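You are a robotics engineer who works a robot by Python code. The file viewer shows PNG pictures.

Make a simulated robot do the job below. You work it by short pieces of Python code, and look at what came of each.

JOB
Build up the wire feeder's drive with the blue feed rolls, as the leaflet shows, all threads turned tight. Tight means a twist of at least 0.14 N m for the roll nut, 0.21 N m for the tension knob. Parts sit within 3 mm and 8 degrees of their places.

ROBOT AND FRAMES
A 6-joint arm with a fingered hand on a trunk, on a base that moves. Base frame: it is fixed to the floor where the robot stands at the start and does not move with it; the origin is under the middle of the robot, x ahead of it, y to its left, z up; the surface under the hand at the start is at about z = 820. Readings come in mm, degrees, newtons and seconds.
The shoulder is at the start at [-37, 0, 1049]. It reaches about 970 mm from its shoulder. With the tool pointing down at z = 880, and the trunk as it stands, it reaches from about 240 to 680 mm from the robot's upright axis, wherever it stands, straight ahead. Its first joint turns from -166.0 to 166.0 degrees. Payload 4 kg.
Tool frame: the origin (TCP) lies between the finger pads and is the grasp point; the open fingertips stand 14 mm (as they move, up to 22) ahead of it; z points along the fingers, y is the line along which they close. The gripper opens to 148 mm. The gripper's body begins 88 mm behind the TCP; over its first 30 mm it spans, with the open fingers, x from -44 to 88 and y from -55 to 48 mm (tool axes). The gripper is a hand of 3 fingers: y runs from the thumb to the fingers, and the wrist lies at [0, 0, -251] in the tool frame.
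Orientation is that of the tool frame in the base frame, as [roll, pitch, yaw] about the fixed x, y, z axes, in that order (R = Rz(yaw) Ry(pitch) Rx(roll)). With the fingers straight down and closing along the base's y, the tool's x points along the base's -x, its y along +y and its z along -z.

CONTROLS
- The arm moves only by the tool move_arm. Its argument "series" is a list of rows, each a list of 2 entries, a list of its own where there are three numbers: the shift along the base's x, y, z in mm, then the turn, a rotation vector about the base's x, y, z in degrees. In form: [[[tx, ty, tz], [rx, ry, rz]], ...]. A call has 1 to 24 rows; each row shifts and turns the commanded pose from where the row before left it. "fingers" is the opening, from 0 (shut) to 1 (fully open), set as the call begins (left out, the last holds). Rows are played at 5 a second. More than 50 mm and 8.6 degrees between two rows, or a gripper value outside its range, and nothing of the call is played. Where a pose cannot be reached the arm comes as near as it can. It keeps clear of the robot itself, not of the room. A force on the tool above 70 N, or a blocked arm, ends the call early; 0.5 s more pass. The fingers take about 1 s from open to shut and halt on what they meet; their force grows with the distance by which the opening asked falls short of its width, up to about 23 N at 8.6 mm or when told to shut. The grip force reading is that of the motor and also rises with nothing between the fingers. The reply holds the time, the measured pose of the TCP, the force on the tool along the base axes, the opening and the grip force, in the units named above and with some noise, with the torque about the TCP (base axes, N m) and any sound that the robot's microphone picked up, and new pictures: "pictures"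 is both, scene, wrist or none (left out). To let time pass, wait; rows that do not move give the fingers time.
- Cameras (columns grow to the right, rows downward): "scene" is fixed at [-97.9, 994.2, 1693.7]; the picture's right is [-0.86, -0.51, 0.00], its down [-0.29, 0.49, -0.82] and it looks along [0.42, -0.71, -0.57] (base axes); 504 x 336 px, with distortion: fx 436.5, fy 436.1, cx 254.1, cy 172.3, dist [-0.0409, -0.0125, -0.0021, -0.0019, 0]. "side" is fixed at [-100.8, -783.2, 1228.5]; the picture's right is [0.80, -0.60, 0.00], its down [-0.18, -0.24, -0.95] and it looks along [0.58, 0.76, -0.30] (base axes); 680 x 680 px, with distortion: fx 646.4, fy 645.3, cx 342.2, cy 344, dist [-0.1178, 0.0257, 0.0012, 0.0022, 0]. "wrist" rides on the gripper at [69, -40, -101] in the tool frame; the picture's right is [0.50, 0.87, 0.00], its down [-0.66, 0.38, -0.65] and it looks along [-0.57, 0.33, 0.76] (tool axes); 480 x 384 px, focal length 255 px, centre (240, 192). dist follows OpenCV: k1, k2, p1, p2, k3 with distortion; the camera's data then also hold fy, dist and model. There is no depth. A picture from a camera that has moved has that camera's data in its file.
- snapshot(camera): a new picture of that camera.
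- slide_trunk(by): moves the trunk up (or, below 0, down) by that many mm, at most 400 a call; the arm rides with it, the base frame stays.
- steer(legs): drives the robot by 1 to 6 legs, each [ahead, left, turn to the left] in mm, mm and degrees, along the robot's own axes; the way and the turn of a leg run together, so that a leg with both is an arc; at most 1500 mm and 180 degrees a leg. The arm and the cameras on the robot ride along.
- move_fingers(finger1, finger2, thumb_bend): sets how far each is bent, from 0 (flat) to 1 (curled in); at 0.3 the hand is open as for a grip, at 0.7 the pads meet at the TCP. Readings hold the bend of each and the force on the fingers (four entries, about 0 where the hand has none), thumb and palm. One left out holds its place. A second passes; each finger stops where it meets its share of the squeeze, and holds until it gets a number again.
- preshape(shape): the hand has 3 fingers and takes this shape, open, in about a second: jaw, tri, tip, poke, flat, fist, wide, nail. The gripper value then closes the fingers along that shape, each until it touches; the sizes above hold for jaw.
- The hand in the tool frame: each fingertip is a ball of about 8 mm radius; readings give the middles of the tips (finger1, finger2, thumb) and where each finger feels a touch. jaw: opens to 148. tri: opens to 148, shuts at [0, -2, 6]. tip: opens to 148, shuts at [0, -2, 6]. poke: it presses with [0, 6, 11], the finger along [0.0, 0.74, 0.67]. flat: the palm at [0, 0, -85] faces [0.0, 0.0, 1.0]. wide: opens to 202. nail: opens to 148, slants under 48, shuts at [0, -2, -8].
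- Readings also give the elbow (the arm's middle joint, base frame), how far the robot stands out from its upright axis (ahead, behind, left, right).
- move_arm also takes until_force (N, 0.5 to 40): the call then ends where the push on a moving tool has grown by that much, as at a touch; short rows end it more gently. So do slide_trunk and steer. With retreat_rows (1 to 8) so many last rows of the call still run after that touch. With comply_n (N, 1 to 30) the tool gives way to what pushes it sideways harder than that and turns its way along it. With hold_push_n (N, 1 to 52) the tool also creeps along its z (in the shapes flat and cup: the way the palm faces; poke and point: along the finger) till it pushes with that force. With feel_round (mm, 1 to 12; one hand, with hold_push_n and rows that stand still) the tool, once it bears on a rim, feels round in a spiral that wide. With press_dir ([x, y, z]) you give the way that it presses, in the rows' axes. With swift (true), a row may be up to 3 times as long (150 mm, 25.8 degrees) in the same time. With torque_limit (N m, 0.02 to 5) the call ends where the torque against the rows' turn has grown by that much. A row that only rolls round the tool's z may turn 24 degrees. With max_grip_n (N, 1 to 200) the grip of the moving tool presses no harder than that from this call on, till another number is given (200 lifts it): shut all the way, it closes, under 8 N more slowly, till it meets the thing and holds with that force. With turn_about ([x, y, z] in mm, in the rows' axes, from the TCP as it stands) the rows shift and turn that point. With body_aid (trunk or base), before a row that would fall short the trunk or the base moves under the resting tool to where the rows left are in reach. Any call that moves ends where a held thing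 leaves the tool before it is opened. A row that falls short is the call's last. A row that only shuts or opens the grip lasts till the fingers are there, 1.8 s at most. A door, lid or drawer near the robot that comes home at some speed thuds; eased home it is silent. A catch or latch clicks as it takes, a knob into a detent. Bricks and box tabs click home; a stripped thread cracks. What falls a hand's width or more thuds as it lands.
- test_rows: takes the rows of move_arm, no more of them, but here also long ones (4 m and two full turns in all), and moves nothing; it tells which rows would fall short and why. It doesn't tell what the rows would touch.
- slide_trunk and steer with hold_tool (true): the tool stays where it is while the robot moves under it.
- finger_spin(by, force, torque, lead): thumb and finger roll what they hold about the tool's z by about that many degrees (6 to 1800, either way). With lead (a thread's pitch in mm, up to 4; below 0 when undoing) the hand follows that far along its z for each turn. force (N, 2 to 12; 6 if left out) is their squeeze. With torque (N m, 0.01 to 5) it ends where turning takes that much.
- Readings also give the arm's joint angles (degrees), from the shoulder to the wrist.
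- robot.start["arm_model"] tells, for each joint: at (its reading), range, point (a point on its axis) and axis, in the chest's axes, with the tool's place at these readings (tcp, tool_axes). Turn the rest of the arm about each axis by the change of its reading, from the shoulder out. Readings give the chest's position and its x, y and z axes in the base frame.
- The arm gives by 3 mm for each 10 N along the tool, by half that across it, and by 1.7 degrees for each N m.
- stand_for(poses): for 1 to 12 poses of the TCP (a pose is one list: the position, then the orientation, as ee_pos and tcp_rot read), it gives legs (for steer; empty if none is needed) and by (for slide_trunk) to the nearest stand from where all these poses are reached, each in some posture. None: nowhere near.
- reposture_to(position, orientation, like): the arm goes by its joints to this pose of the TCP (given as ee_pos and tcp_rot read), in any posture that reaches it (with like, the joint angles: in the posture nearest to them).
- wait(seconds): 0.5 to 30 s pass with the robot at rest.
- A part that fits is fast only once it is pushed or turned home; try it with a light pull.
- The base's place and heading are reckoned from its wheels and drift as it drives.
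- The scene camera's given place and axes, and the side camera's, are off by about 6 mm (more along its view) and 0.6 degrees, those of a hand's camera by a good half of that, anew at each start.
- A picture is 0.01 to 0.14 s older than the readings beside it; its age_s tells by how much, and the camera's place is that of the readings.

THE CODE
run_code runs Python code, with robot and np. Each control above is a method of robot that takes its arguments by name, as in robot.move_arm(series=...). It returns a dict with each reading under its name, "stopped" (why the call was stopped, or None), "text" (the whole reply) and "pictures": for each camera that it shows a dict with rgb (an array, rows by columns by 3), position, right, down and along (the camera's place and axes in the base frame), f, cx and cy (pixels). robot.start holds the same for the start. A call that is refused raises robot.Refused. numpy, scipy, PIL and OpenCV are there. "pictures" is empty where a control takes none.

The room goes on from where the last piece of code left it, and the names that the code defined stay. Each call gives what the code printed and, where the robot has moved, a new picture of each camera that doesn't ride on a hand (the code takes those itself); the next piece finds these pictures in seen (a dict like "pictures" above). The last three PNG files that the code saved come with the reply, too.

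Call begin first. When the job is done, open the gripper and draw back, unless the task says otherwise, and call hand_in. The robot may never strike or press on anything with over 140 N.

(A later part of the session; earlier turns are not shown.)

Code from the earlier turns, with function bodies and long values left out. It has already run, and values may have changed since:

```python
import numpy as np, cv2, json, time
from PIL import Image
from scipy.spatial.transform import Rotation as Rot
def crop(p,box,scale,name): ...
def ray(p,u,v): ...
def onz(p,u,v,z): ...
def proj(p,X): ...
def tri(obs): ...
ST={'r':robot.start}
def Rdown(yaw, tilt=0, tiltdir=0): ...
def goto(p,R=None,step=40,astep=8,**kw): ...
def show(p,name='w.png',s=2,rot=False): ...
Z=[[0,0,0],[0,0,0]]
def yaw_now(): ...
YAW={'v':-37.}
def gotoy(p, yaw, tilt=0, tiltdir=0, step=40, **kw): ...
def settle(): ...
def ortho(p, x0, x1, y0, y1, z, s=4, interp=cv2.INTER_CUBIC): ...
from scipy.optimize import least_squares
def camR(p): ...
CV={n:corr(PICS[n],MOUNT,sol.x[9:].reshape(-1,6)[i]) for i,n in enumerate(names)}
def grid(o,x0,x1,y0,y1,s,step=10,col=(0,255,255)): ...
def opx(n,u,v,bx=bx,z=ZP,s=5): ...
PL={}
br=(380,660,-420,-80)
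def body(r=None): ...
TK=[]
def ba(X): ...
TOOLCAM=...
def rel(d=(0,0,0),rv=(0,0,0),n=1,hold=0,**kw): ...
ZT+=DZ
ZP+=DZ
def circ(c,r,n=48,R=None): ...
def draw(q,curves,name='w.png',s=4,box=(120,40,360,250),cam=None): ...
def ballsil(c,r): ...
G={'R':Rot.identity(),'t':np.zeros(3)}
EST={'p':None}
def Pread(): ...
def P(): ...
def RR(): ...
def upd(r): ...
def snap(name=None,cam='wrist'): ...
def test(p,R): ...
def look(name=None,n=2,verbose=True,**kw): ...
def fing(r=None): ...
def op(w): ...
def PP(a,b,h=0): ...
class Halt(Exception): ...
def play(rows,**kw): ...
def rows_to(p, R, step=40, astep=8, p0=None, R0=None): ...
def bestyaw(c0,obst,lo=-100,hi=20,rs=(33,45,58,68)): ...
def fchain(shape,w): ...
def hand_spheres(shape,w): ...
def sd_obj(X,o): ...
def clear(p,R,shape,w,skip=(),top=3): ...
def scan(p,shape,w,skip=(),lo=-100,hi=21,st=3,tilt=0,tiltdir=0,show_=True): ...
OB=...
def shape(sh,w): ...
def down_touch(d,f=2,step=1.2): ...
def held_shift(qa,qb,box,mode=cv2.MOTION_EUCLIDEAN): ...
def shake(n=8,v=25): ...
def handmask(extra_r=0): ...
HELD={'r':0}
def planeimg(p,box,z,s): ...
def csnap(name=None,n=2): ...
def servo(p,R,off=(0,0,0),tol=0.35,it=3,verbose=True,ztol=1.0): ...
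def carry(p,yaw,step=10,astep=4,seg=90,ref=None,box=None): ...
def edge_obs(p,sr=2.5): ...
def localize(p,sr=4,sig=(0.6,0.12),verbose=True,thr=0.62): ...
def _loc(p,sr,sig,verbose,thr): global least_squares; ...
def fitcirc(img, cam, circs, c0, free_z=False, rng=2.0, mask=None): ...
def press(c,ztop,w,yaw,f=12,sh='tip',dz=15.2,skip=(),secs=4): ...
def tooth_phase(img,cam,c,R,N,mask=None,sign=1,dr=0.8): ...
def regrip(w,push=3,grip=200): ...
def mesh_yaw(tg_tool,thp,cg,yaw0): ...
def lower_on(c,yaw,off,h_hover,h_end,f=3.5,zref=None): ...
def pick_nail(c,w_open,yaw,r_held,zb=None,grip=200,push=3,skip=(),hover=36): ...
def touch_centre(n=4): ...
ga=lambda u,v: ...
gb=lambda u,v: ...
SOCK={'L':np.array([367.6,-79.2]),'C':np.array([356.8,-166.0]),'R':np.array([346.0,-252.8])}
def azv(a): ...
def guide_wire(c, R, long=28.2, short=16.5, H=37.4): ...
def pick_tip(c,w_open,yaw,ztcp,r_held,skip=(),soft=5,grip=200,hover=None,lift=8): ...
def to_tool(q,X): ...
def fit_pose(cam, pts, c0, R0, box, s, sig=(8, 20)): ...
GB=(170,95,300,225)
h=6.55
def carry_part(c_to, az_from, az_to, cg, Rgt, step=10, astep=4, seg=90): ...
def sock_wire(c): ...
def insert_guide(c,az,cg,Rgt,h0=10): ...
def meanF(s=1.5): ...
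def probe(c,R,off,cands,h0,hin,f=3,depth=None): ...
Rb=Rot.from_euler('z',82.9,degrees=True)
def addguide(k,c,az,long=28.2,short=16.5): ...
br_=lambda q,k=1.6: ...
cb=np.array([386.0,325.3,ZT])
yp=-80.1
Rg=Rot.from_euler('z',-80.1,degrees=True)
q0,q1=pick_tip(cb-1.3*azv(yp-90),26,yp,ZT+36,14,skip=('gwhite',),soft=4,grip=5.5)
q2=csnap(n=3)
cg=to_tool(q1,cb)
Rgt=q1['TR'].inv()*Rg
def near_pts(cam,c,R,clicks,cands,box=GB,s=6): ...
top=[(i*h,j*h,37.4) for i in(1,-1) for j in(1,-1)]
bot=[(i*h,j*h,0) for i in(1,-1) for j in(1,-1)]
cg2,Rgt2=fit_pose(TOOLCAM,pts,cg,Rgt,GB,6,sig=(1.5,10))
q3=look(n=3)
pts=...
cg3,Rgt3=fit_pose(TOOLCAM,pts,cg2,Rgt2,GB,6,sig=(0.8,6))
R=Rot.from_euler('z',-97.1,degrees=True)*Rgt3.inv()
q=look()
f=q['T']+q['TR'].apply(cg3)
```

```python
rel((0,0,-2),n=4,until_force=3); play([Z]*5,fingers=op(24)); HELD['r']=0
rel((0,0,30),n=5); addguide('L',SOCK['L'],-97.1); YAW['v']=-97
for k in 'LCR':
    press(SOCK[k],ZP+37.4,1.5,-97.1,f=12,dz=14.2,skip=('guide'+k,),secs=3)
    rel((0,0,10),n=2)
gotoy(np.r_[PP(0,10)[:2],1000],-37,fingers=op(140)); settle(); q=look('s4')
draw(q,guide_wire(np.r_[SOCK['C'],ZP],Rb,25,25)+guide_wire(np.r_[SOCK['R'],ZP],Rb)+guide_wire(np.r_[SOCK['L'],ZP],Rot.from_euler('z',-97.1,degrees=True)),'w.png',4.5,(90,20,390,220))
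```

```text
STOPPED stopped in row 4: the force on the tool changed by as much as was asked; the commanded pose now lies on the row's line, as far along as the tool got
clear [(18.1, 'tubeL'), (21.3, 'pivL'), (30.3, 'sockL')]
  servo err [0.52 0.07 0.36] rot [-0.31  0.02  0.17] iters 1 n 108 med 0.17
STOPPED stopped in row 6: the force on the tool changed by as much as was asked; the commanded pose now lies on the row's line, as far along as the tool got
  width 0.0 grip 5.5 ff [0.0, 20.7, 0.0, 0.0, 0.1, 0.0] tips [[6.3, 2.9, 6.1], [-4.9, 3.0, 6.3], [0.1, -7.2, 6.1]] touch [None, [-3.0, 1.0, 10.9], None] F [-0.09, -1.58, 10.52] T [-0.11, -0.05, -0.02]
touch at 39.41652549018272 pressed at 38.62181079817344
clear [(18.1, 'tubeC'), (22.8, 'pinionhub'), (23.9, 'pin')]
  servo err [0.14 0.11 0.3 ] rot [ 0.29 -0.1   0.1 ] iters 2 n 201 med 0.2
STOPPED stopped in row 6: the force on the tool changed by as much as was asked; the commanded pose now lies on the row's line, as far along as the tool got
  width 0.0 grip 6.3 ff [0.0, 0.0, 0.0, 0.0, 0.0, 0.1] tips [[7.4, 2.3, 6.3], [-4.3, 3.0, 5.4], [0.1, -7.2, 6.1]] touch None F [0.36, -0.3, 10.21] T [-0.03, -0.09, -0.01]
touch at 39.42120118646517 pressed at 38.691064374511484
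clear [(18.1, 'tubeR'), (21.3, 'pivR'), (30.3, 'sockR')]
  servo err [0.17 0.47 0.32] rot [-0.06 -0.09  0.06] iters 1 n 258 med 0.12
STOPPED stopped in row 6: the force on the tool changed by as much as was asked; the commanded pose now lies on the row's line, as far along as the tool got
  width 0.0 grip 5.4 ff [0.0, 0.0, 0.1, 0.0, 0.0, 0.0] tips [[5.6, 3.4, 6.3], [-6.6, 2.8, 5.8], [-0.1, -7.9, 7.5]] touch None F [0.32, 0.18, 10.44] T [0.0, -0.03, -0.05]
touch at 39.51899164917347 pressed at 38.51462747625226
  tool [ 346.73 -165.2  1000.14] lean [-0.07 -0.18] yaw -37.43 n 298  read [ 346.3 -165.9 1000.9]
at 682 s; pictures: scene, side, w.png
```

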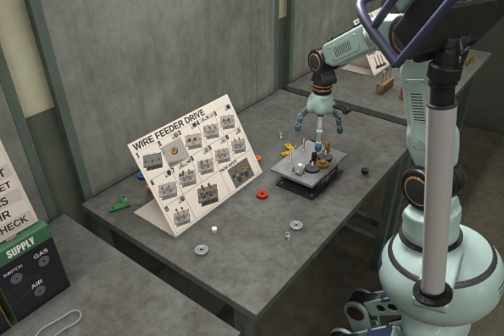

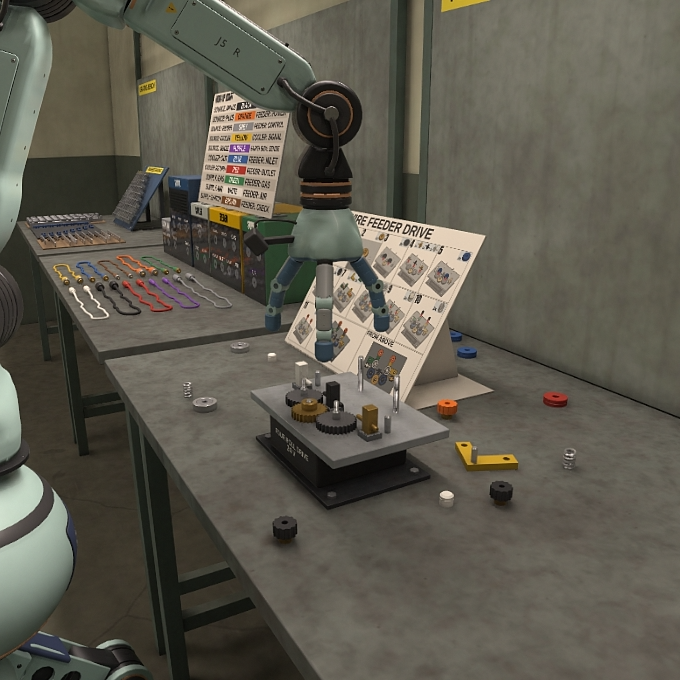

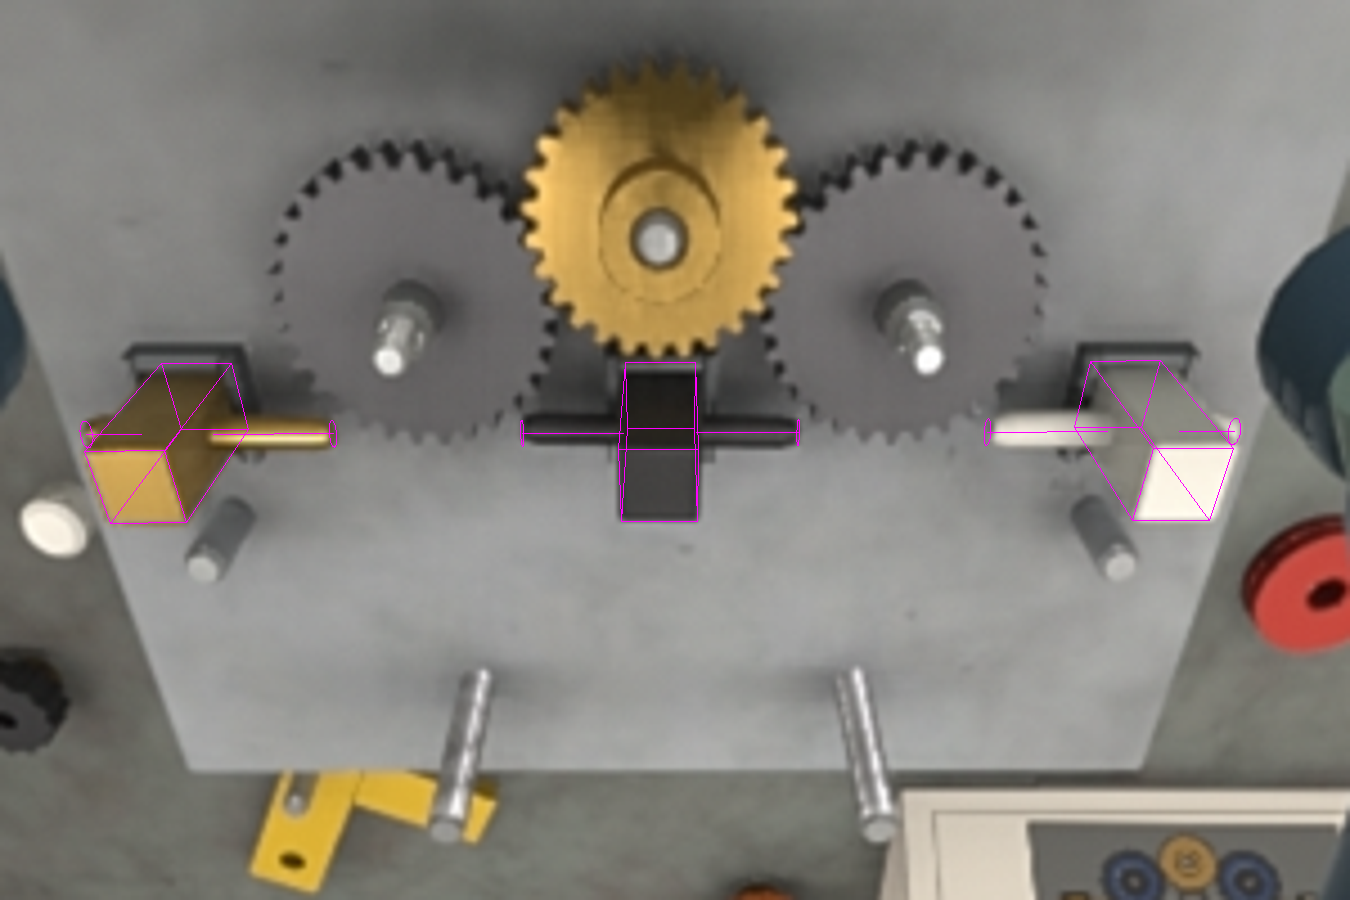

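```python
gotoy((470,-270,990),-37); gotoy((520,-260,950),-10); settle(); qa=look('ra')
gotoy((520,-300,930),-120); settle(); qb=look('rb')
gotoy((500,-300,930),-200); settle(); qc=look('rc')
bx_=(370,620,-400,-110)
Image.fromarray(grid(ortho(qa,*bx_,ZT+8,4),*bx_,4,20)).save('l0.png')
Image.fromarray(grid(ortho(qb,*bx_,ZT+8,4),*bx_,4,20)).save('l1.png')
Image.fromarray(grid(ortho(qc,*bx_,ZT+8,4),*bx_,4,20)).save('l2.png')
```

```text
tool [ 520.44 -259.95  950.59] lean [-0.08 -0.31] yaw -10.05 n 376  read [ 519.7 -259.5  950.6]
  tool [ 520.49 -300.53  929.25] lean [-0.17  0.01] yaw -119.9 n 556  read [ 520.2 -300.   929.7]
  tool [ 499.5  -300.91  930.34] lean [-0.22 -0.17] yaw 160.05 n 329  read [ 498.7 -299.1  929.8]
at 694 s; pictures: scene, side, l0.png, l1.png, l2.png
```

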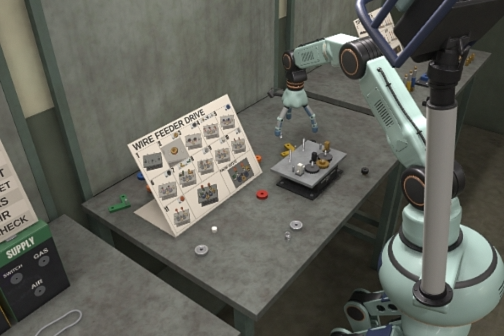

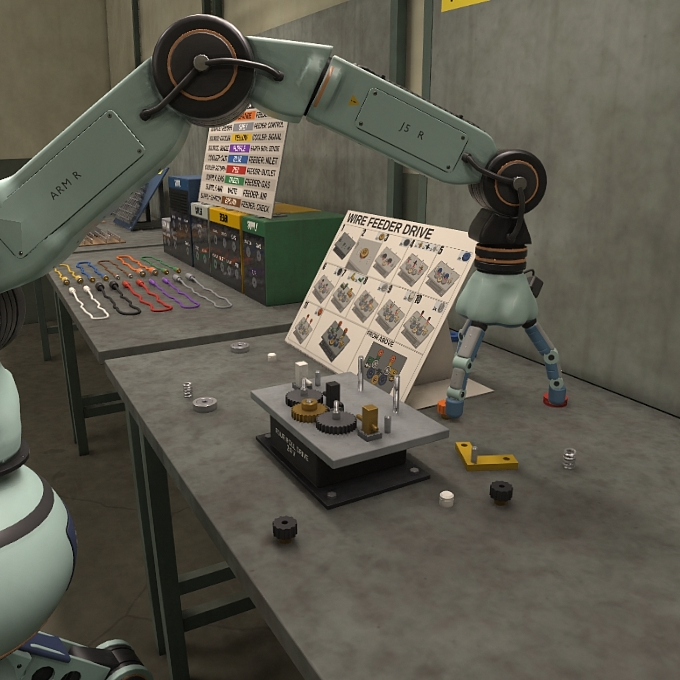

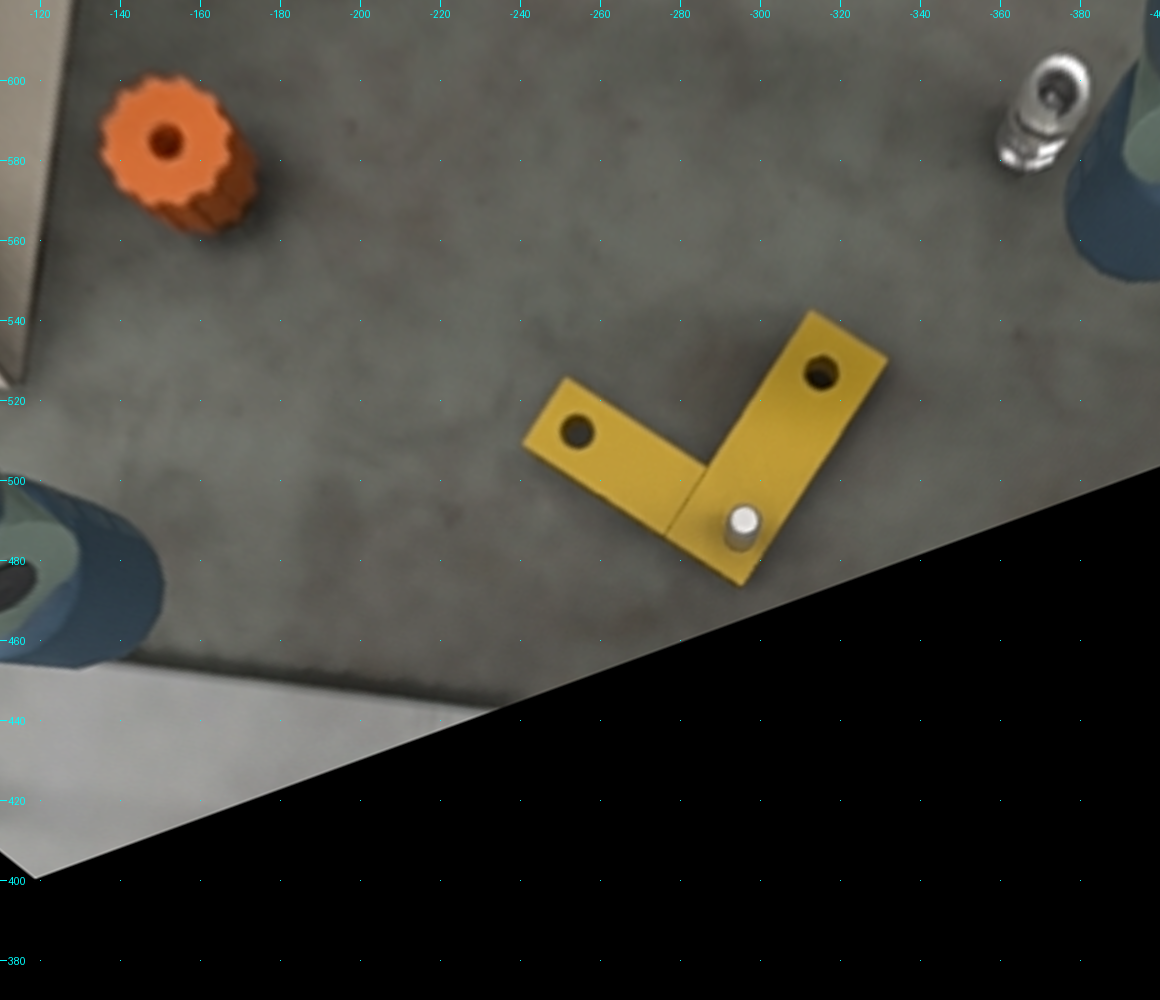

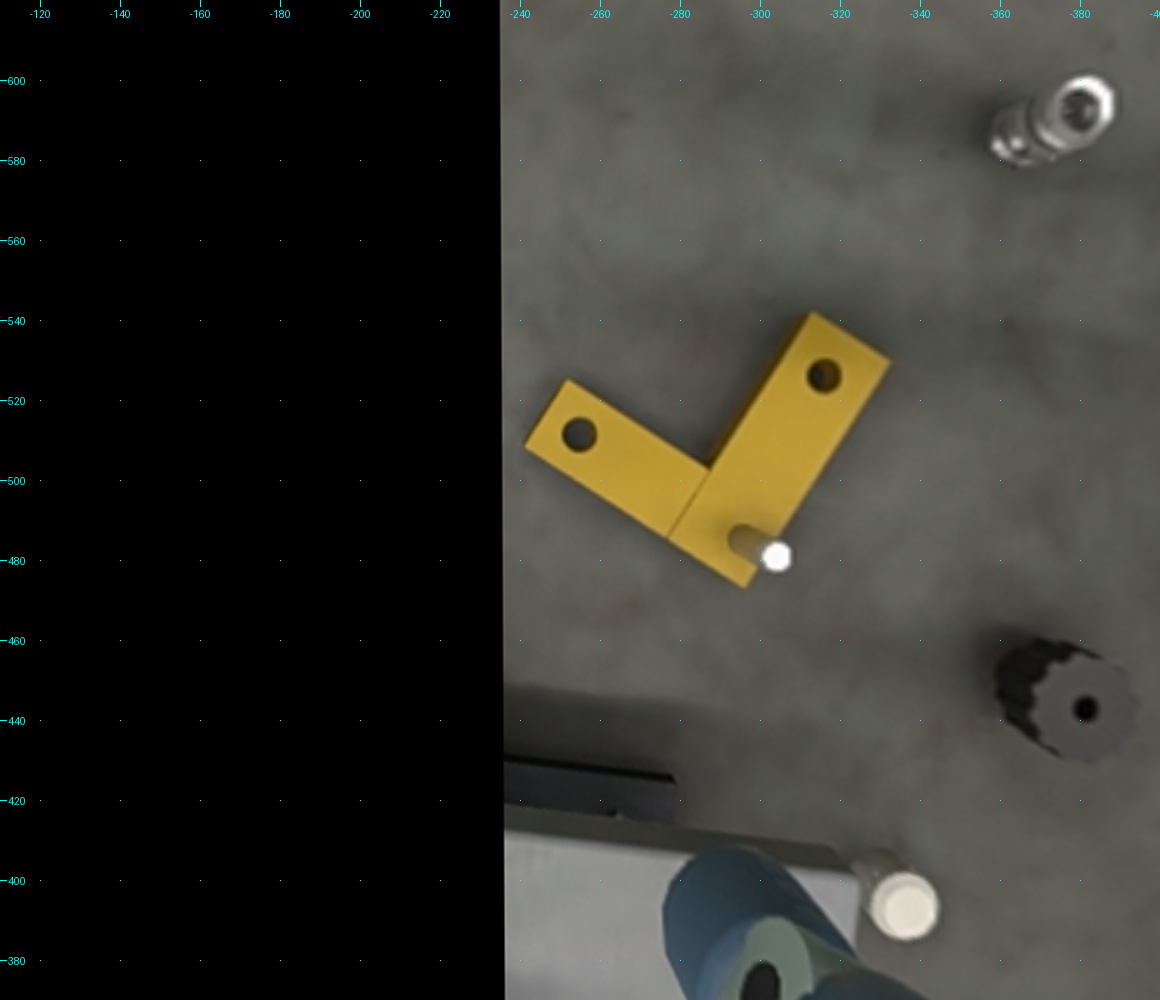

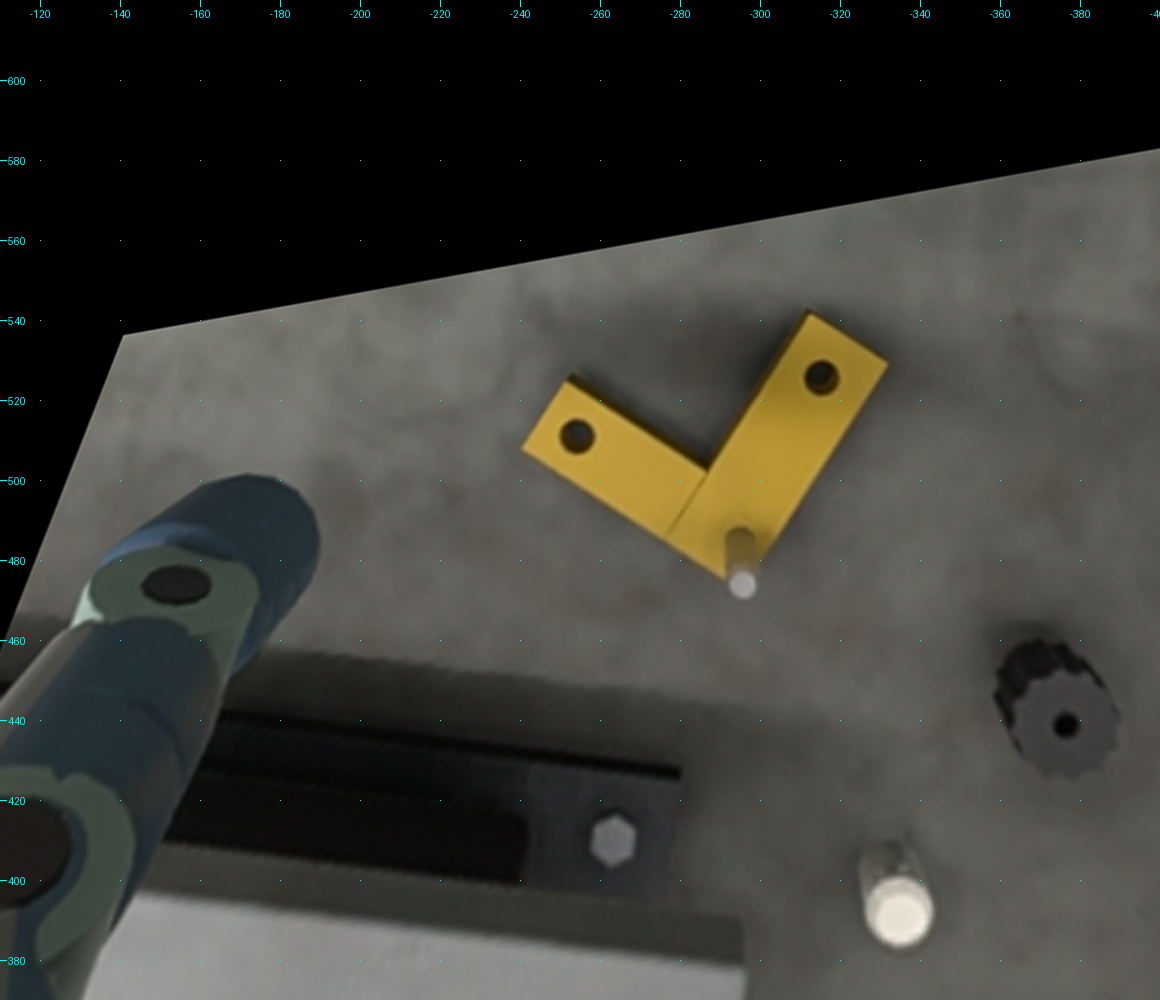

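```python
fa=lambda u,v:opx(qa,u,v,bx_,ZT+8,4); fb=lambda u,v:opx(qb,u,v,bx_,ZT+8,4); fc=lambda u,v:opx(qc,u,v,bx_,ZT+8,4)
Q0=CV['Q0']; f0=lambda u,v:opx(Q0,u,v,br,ZT+10,3.5)
M={}
for k,o in dict(hole_post=[fa(577,431),fb(579.5,435),fc(577.5,436.5)],hole_piv=[fa(821.5,372),fb(824,375.5),fc(822,377.5)],axle=[fa(744,520),fb(776,557),fc(742,585)],
   cA=[fa(566,376),fb(568,378),fc(567,380)],cB=[fa(522,443),fb(524,446),fc(521,448)],cC=[fa(811,309),fb(813,311),fc(810,313)],cD=[fa(889,359),fb(891,362),fc(889,363)],cE=[fa(743,587),fb(745,589)],cI=[fa(708,466),fb(710,469),fc(708,471)],
   nut2=[fb(1086,708),fc(1066,725),f0(1029,733)],cap1=[fb(905,906),fc(899,912)],spring2=[fa(1060,85),fb(1085,104),f0(1022,214)],knob1=[fa(166,142),f0(256,263)]).items():
    X,e=tri(o); M[k]=X; print(k,X-[0,0,ZT],e)
u=M['cD']-M['cE']; u[2]=0; u/=np.linalg.norm(u); v=np.array([-u[1],u[0],0]); print('az',np.degrees(np.arctan2(u[1],u[0])))
for k in ['hole_post','hole_piv','axle','cA','cB','cC','cD','cE','cI']: print(k,np.array([(M[k]-M['hole_piv'])@u,(M[k]-M['hole_piv'])@v]))
print(np.linalg.norm((M['hole_post']-M['hole_piv'])[:2]),np.linalg.norm((PL['postR']-PL['pivR'])[:2]),np.linalg.norm((PL['postL']-PL['pivL'])[:2]))
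print('leaflet BR',ba(onz(*fa(22,385),ZT+1)))
crop(snap(cam='side'),(420,380,600,520),7,'a.png')
```

```text
hole_post [ 511.51 -254.6    10.12] [0.13, 0.16, 0.14]
hole_piv [ 526.17 -315.12   10.11] [0.08, 0.11, 0.11]
axle [ 485.47 -294.78   31.07] [0.01, 0.05, 0.04]
cA [ 525.44 -251.84    9.49] [0.13, 0.07, 0.19]
cB [ 508.67 -240.81   10.03] [0.08, 0.03, 0.08]
cC [ 542.05 -312.44    9.72] [0.1, 0.05, 0.13]
cD [ 529.57 -331.9     9.62] [0.07, 0.12, 0.06]
cE [ 473.09 -295.7     9.46] [0.03, 0.03]
cI [ 502.97 -286.96    9.89] [0.05, 0.07, 0.06]
nut2 [ 448.13 -370.74   21.71] [0.23, 0.12, 0.12]
cap1 [ 396.45 -333.63   12.82] [0.09, 0.09]
spring2 [ 588.15 -368.49   24.01] [0.22, 0.38, 0.35]
knob1 [ 574.69 -160.87   23.99] [0.04, 0.04]
az -32.657647092453715
hole_post [-44.99  43.05]
hole_piv [0. 0.]
axle [-45.24  -4.84]
cA [-34.76  52.89]
cB [-54.83  53.12]
cC [11.93 10.83]
cD [ 11.92 -12.29]
cE [-55.17 -12.29]
cI [-34.73  11.18]
62.27107404363707 62.22535381758108 62.367712478431685
leaflet BR [535.77 -44.31 821.47]
at 694 s; pictures: a.png
```

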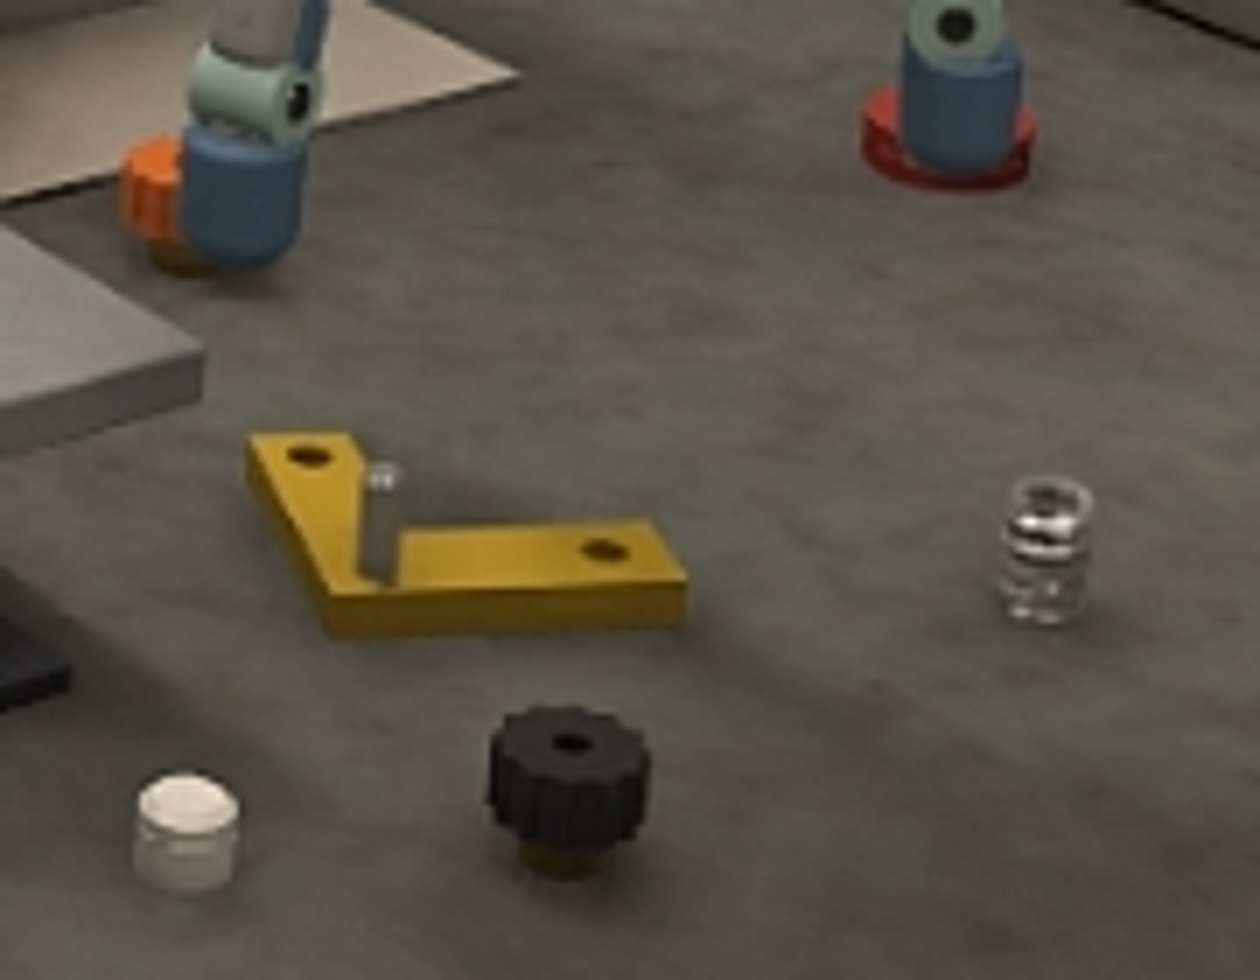

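```python
OB['nut2']=('c',M['nut2'],13.5,ZT,ZT+22); OB['cap1']=('c',M['cap1'],8.3,ZT,ZT+13); OB['spring2']=('c',M['spring2'],8,ZT,ZT+25); OB['knob1']=('c',M['knob1'],16,ZT,ZT+24)
upd(robot.preshape(shape='wide'))
gotoy((330,-420,1000),-250); 
Rv=Rdown(-260,15,130); print(test((200,-450,960),Rv))
gotoy((200,-450,960),-260,15,130); settle(); qv=look('v1'); show(qv,'w.png',2.5,rot=True)
ims=[t[1]['rgb'][330:680,0:260] for t in TK]
Image.fromarray(np.hstack([ims[i] for i in (1,0,2,3,4)])).save('a.png')
```

```text
every row is in reach
fingertips at the last pose, as now bent (base frame): [[163.0, -555.0, 957.0], [134.0, -371.0, 1000.0], [307.0, -432.0, 958.0]]
  tool [ 200.42 -450.02  961.29] lean [-9.6  11.41] yaw 100.79 n 153  read [ 200.8 -449.6  961.6]
at 699 s; pictures: scene, side, w.png, a.png
```

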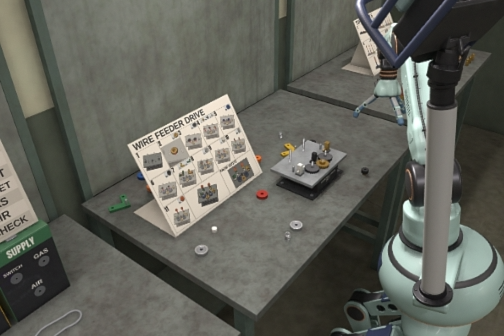

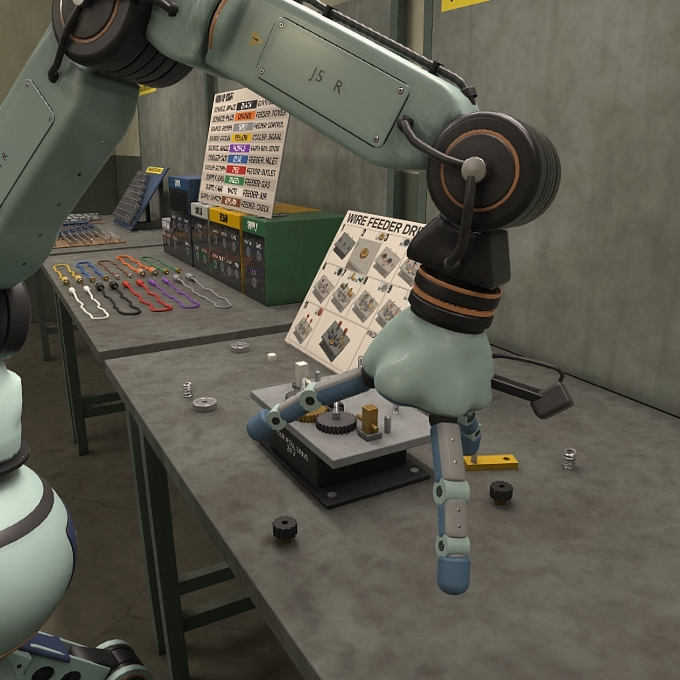

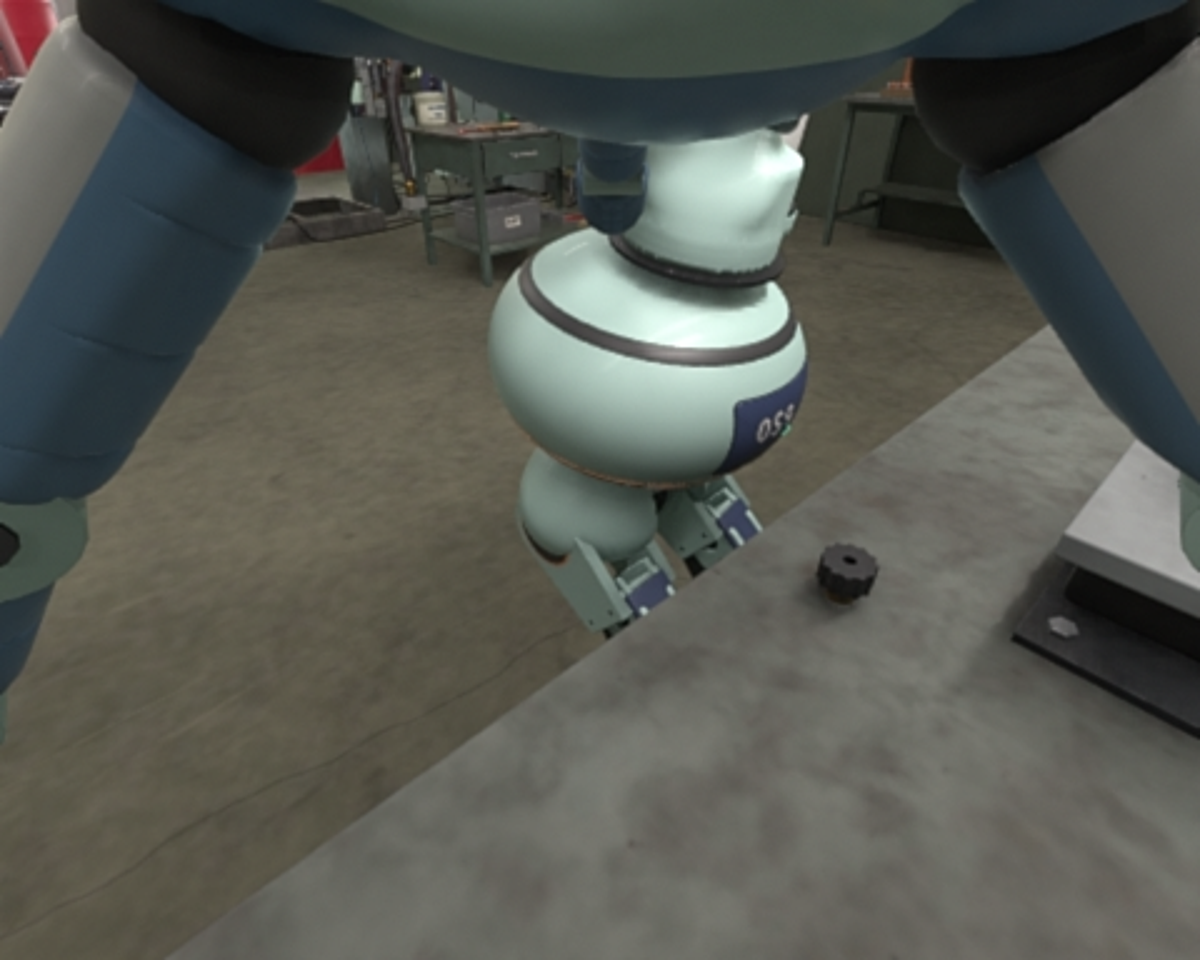

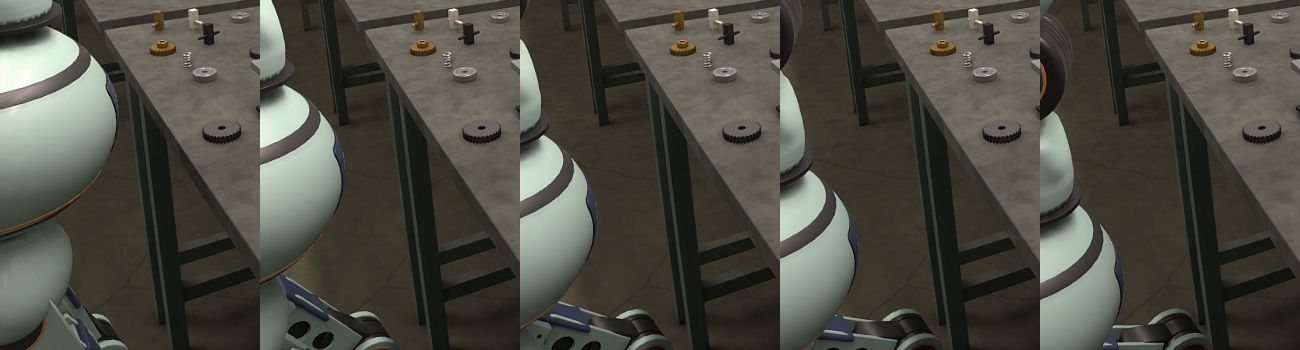

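```python
gv=lambda x,y:ray(qv,480-x/2.5,384-y/2.5)
def tang(r1,r2):
    # circle with centre on y=0 tangent to two rays (in plan)
    def res(x):
        return [abs(np.cross(np.r_[w[:2]/np.linalg.norm(w[:2]),0],np.r_[x[0]-o[0],-o[1],0])[2])-x[1] for o,w in (r1,r2)]
    s=least_squares(res,[-100,150]).x; o,w=r2; t=((np.array([s[0],0])-o[:2])@w[:2])/(w[:2]@w[:2]); return s,s[0]+s[1],(o+w*t)[2]
print('belly',tang(gv(490,345),gv(806,355))); print('collar',tang(gv(610,240),gv(784,262)))
upd(robot.preshape(shape='tri')); play([Z]*3,fingers=0.6)
gotoy((300,-300,1080),-150); gotoy((320,-50,1130),-37)
r=upd(robot.slide_trunk(by=-50)); EST['p']=None; body()
r=upd(robot.steer(legs=[[85,82,-6.8]])); EST['p']=None; body(); print(r['text'][-200:])
```

```text
belly (array([-119.54,  165.91]), np.float64(46.370219916288406), np.float64(786.3832300007424))
collar (array([-65.41,  81.23]), np.float64(15.81471680039455), np.float64(878.8291175305169))
{'ee_pos': [320.5, -49.6, 1079.9], 'joint angles': [9.6, -14.3, 0.0, 107.1, 1.6, 76.3, -62.5], 'trunk travel left (down, up)': [-150.0, 167.0], 'robot x, y, heading': [2.0, 2.7, -0.3], 'stands out': [400.0, 316.0, 353.0, 260.0], 'chest position': [-65.8, 0.1, 1007.7], 'chest axes': [[0.9806, 0.0, -0.1961], [0.0, 1.0, 0.0], [0.1961, 0.0, 0.9806]]} None
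{'ee_pos': [403.7, -9.0, 1080.4], 'joint angles': [9.5, -14.3, 0.0, 107.1, 1.6, 76.2, -62.4], 'trunk travel left (down, up)': [-150.0, 166.0], 'robot x, y, heading': [91.1, 70.1, -6.5], 'stands out': [400.0, 316.0, 354.0, 260.0], 'chest position': [25.1, 83.3, 1006.4], 'chest axes': [[0.9741, -0.1127, -0.1961], [0.1149, 0.9934, -0.0002], [0.1948, -0.0223, 0.9806]]} None
heading: [91.1, 70.1, -6.5]
stands out: [400.0, 316.0, 354.0, 260.0]
chest position: [25.1, 83.3, 1006.4]
chest axes: [[0.9741, -0.1127, -0.1961], [0.1149, 0.9934, -0.0002], [0.1948, -0.0223, 0.9806]]
at 712 s; pictures: scene, side
```

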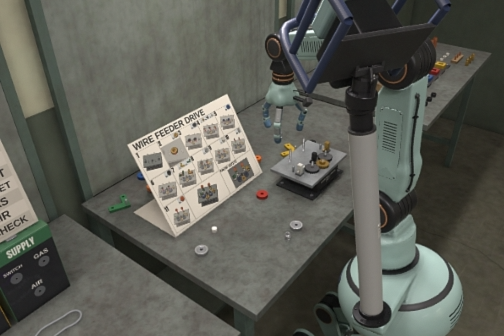

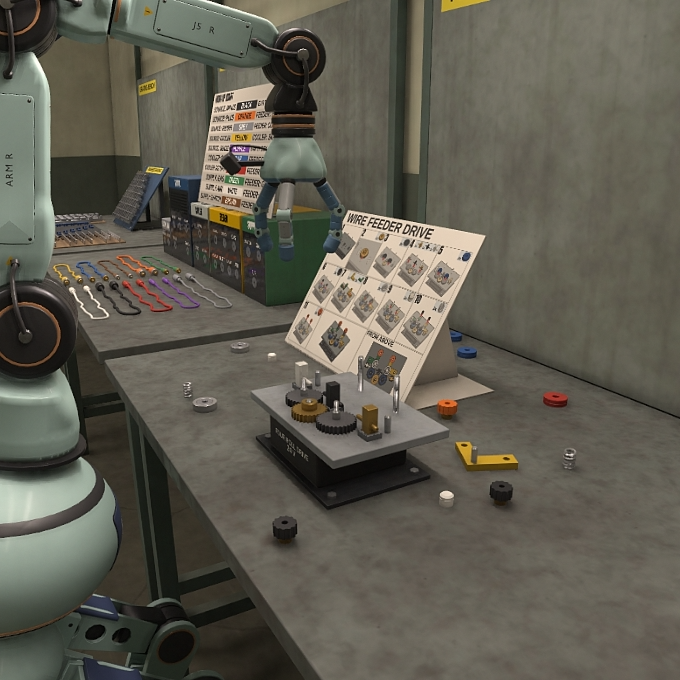

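```python
def reloc(sr=14,n=3):
    Ds=[]
    for i in range(n):
        p=csnap(n=2); q=_loc(p,sr if i==0 else 5,(15,1.5),False,0.7)
        q=_loc(dict(q),3,(3,0.5),False,0.62)
        dR=Rot.from_matrix(camR(q))*Rot.from_matrix(camR(p)).inv(); rv=np.degrees(dR.as_rotvec())
        print(' reloc n',q['nloc'],'med',round(q['med'],2),'dpos',q['position']-p['position'],'drot',rv)
        if q['nloc']>=20:
            k=1/(i+1); Rz=Rot.from_euler('z',rv[2]*k,degrees=True)
            tgt=p['position']+(q['position']-p['position'])*k
            G['t']=Rz.apply(G['t']-p['position'])+tgt; G['R']=Rz*G['R']; EST['p']=None
        if i<n-1: rel((4*(-1)**i,3,0),hold=1)
    r=ST['r']; ch=G['R'].apply(r['chest position'])+G['t']
    print(' G',G['t'],G['R'].as_euler('xyz',degrees=True),'chest b,a',ba(ch),'heading',r['robot x, y, heading'][2]+G['R'].as_euler('xyz',degrees=True)[2])
YAW['v']=yaw_now(); print(YAW)
gotoy((420,60,1010),-80,fingers=1.0); settle(); reloc()
```

```text
{'v': np.float64(-43.80069814268858)}
 reloc n 252 med 0.14 dpos [-2.05 -0.73 -0.03] drot [-0.09 -0.06 -0.12]
 reloc n 254 med 0.14 dpos [-0.3   0.51  0.33] drot [-0.05 -0.07 -0.04]
 reloc n 267 med 0.15 dpos [ 1.63  0.72 -0.26] drot [-0.04  0.07  0.01]
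 G [-1.95  0.64  0.04] [ 0.    0.   -0.13] chest b,a [  12.67   86.21 1006.34] heading -6.6343310413258125
at 716 s; pictures: scene, side
```

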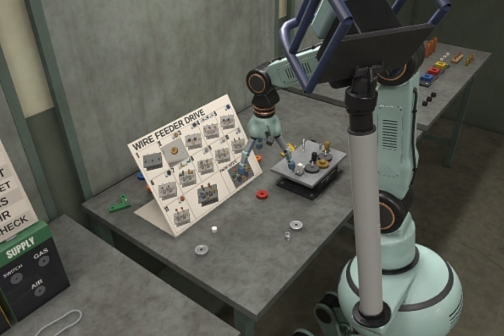

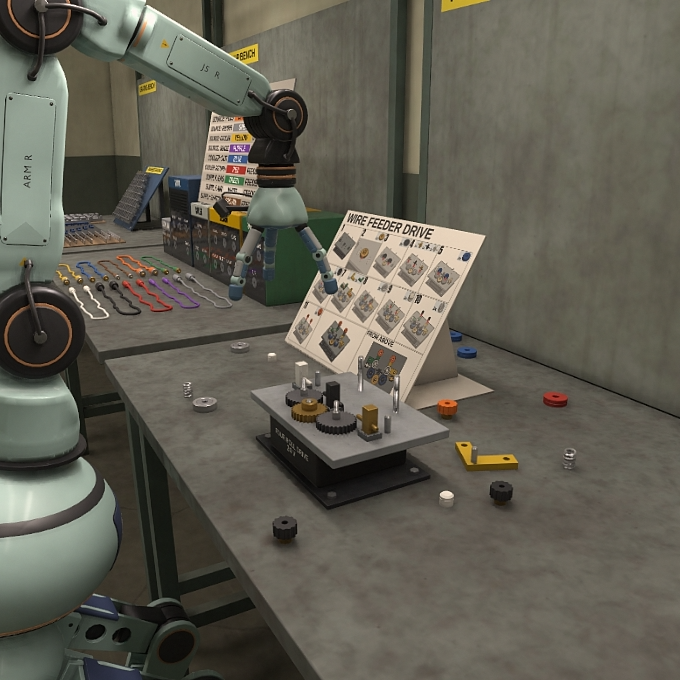

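```python
def lever_pts(piv,az,mir=1):
    u=azv(az); v=np.array([-u[1],u[0],0])*mir
    return lambda a,b,z=0: np.array(piv,float)+u*a+v*b+[0,0,z]
def set_lever(name,piv,az,mir=1):
    L=lever_pts(piv,az,mir)
    OB[name+'m']=('b',L(-21.6,-0.65),(33.5,11.65),az,piv[2],piv[2]+9.8); OB[name+'s']=('b',L(-44.9,32),(10.1,21),az,piv[2],piv[2]+9.8); OB[name+'x']=('c',L(-45.2,-4.8),3.6,piv[2],piv[2]+31)
YL=np.r_[M['hole_piv'][:2],ZT]; set_lever('yl',YL,-32.66)
cs=M['spring2'][:2]; yp=scan(np.r_[cs,ZT+21],'tip',28,skip=('spring2',),lo=-160,hi=-39)
gotoy((420,-200,1010),-100); gotoy((540,-360,960),yp)
q0,q1=pick_tip(cs,28,yp,ZT+21,12,skip=('spring2',),soft=3,grip=5)
q2=csnap(n=3); cg=to_tool(q1,np.r_[cs,ZT]); print(cg,touch_centre())
def cyl(c,r,hs,R=None): return [circ(np.array(c)+(R.apply([0,0,z]) if R is not None else [0,0,z]),r,R=R) for z in hs]
Image.fromarray(np.hstack([draw(q0,cyl(np.r_[cs,ZT],7.8,(0,24.5)),None,6,GB),draw(q2,cyl(cg,7.8,(0,-24.5)),None,6,GB,cam=TOOLCAM)])).save('w.png')
```

```text
best yaw -67 [(47.8, 'ylm'), (80.2, 'nut2')] | all [(-160, 34.8), (-151, 32.1), (-142, 30.2), (-133, 29.0), (-124, 28.5), (-115, 29.0), (-106, 31.0), (-97, 34.2), (-88, 38.4), (-79, 43.0), (-70, 47.7), (-61, 44.5), (-52, 39.9), (-43, 35.9)]
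clear [(47.8, 'ylm'), (80.2, 'nut2'), (87.8, 'plate')]
gotoy off by 7.715580563922914 0.366392601104773 turn about the tool's z of: [230.0, -100.0]
trunk travel left (down, up): [-150.0, 166.0]
robot x, y, heading: [91.4, 70.4, -6.5]
stands out: [598.0, 316.0, 353.0, 438.0]
chest position: [24.6, 84.0, 1005.8]
chest axes: [[0.974, -0.1129, -0.1963], [0.1151, 0.9934, -0.0001], [0.195, -0.0225, 0.9805]]
  servo err [-0.54  0.55  0.72] rot [ 0.25 -0.19 -0.1 ] iters 2 n 301 med 0.26
  servo err [ 0.66 -0.46  0.24] rot [ 0.32 -0.11 -0.09] iters 2 n 202 med 0.27
  width 12.8 grip 2.8 ff [3.1, 3.2, 0.0, 0.0, 2.9, 0.1] tips [[12.6, 7.0, 6.3], [-13.3, 6.4, 5.8], [0.4, -14.2, 5.5]] touch [[7.5, 5.3, 6.5], [-8.0, 4.8, 6.4], [-1.3, -8.2, 5.7]] F [0.12, 0.29, 0.18] T [0.01, 0.0, 0.0]
  width 13.1 grip 5.3 ff [4.3, 4.6, 0.0, 0.1, 4.1, 0.0] tips [[12.6, 7.0, 6.3], [-13.3, 6.4, 5.8], [0.4, -14.2, 5.5]] touch [[6.6, 4.0, 6.1], [-8.1, 3.4, 5.7], [-1.5, -8.2, 6.0]] F [0.13, 0.04, -0.19] T [0.03, 0.04, 0.01]
  tool [ 587.46 -368.03  841.5 ] lean [-0.11 -0.28] yaw -66.91 n 217  read [ 586.79 -366.94  840.24]
  width 13.1 grip 5.0 ff [4.3, 4.6, 0.0, 0.0, 4.1, 0.0] tips [[12.6, 7.0, 6.3], [-13.3, 6.4, 5.8], [0.4, -14.2, 5.5]] touch [[6.3, 4.0, 6.6], [-8.0, 3.0, 6.0], [-1.4, -7.9, 5.5]] F [-0.17, -0.15, -0.63] T [0.0, 0.01, 0.01]
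[-0.61  0.53 21.03] (array([-0.27,  0.34]), np.float64(8.291678289675037), array([6.  , 5.75, 5.73]))
at 738 s; pictures: scene, side, w.png
```

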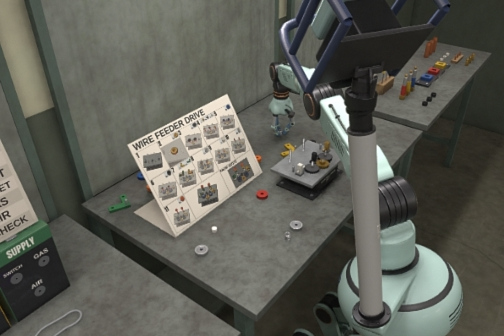

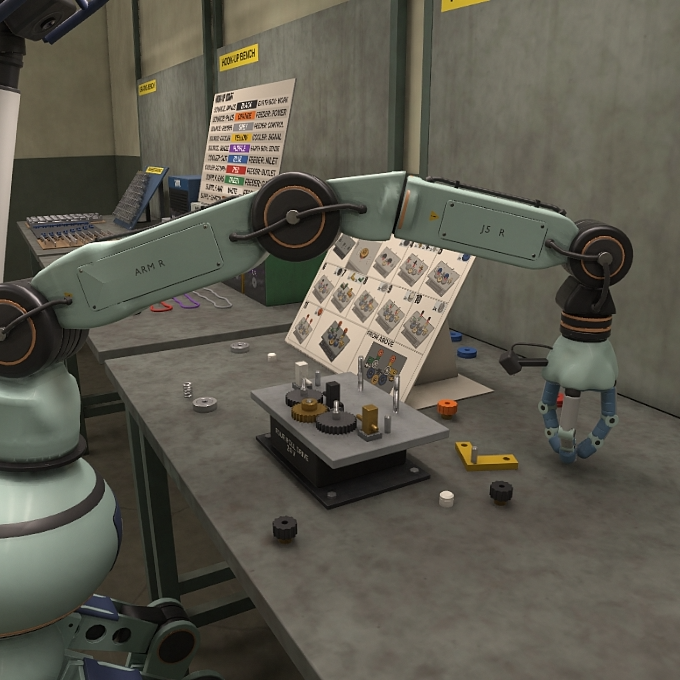

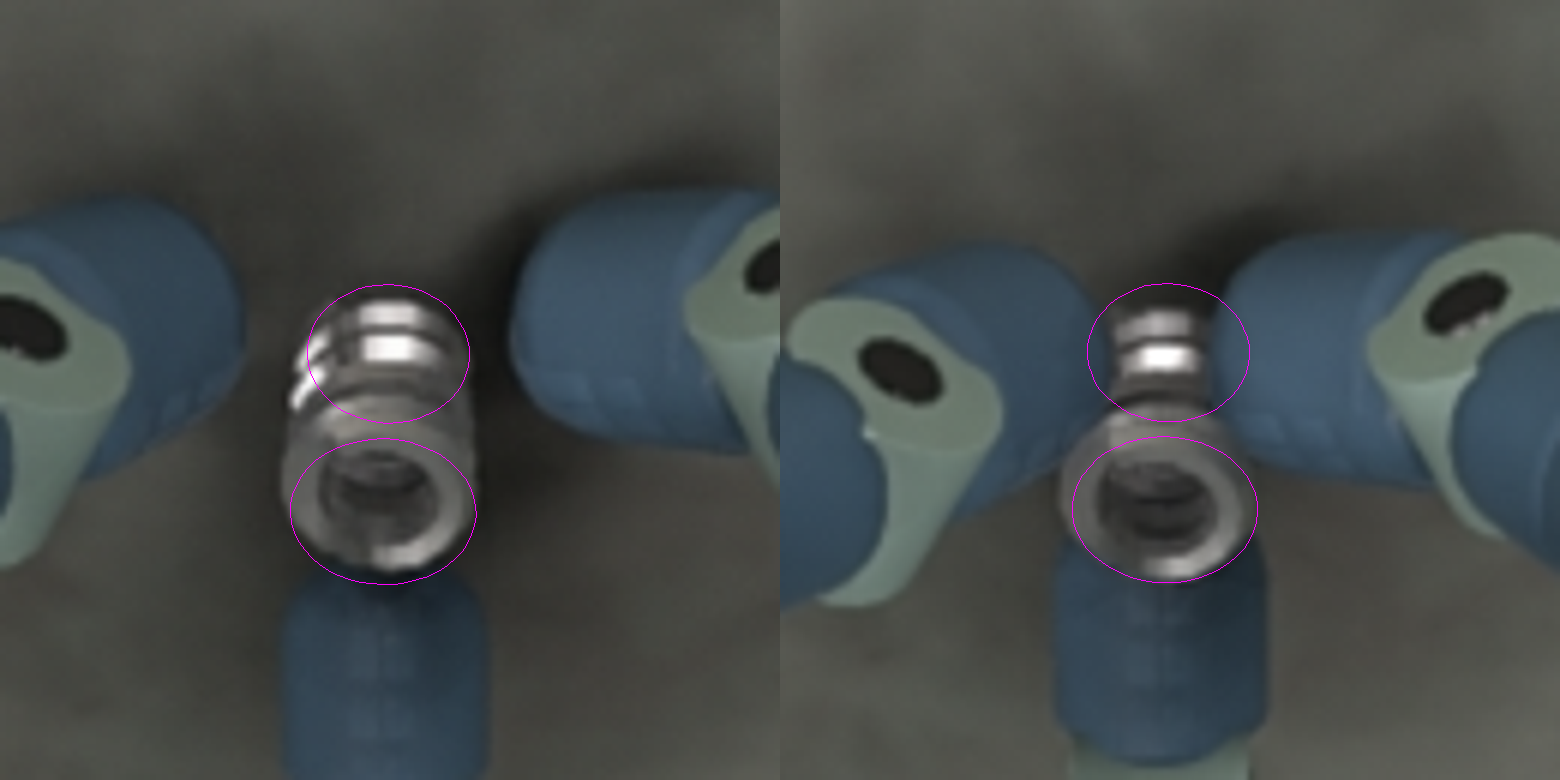

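```python
def pathclear(pts,yaws,sh,w,skip=()):
    worst=(99,'')
    for i in range(len(pts)-1):
        for t in np.linspace(0,1,8):
            c=clear(np.array(pts[i])*(1-t)+np.array(pts[i+1])*t,Rdown(yaws[i]*(1-t)+yaws[i+1]*t),sh,w,skip,1)[0]
            if c[0]<worst[0]: worst=c
    return worst
def set_down(w_open,dist=14,f=1.5,rise=35):
    down_touch(dist,f,step=0.8); q=look(); play([Z]*6,fingers=op(w_open)); HELD['r']=0; rel((0,0,rise),n=6); return q
del OB['spring2']
z=P()[2]; pts=[P(),(520,-455,z),(370,-470,z),(300,-410,z)]
print(pathclear(pts,[yp]*4,'tip',14),[test(p,Rdown(yp)).split('\n')[0][:80] for p in pts[1:]])
for p in pts[1:]: carry(p,yp)
q=set_down(30); cs=(q['T']+q['TR'].apply(cg))[:2]; OB['spring2']=('c',cs,8,ZT,ZT+25); print(cs)
play([Z]*3,fingers=op(70)); q=look(); draw(q,cyl(np.r_[cs,ZT],7.8,(0,24.5)),'w.png',5)
```

```text
(40.1, 'nut2') ['every row is in reach', 'every row is in reach', 'every row is in reach']
   at [ 553. -411.  850.] w 11.9 ff 3.8 4.8 4.8
   at [ 520. -455.  849.] w 11.9 ff 4.1 4.5 4.3
   at [ 445. -463.  849.] w 12.2 ff 4.1 4.9 4.8
   at [ 370. -470.  850.] w 11.8 ff 2.7 4.6 2.8
   at [ 335. -439.  850.] w 12.3 ff 2.7 4.5 2.5
   at [ 301. -410.  850.] w 12.3 ff 3.3 4.5 1.9
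STOPPED stopped in row 13: the force on the tool changed by as much as was asked; the commanded pose now lies on the row's line, as far along as the tool got
  tool [ 301.21 -410.17  840.89] lean [-0.05  0.13] yaw -66.88 n 196  read [ 301.29 -409.17  840.34]
[ 301.92 -410.47]
  tool [ 300.55 -410.55  875.66] lean [-0.07  0.13] yaw -66.92 n 556  read [ 299.99 -410.07  875.34]
at 758 s; pictures: scene, side, w.png
```

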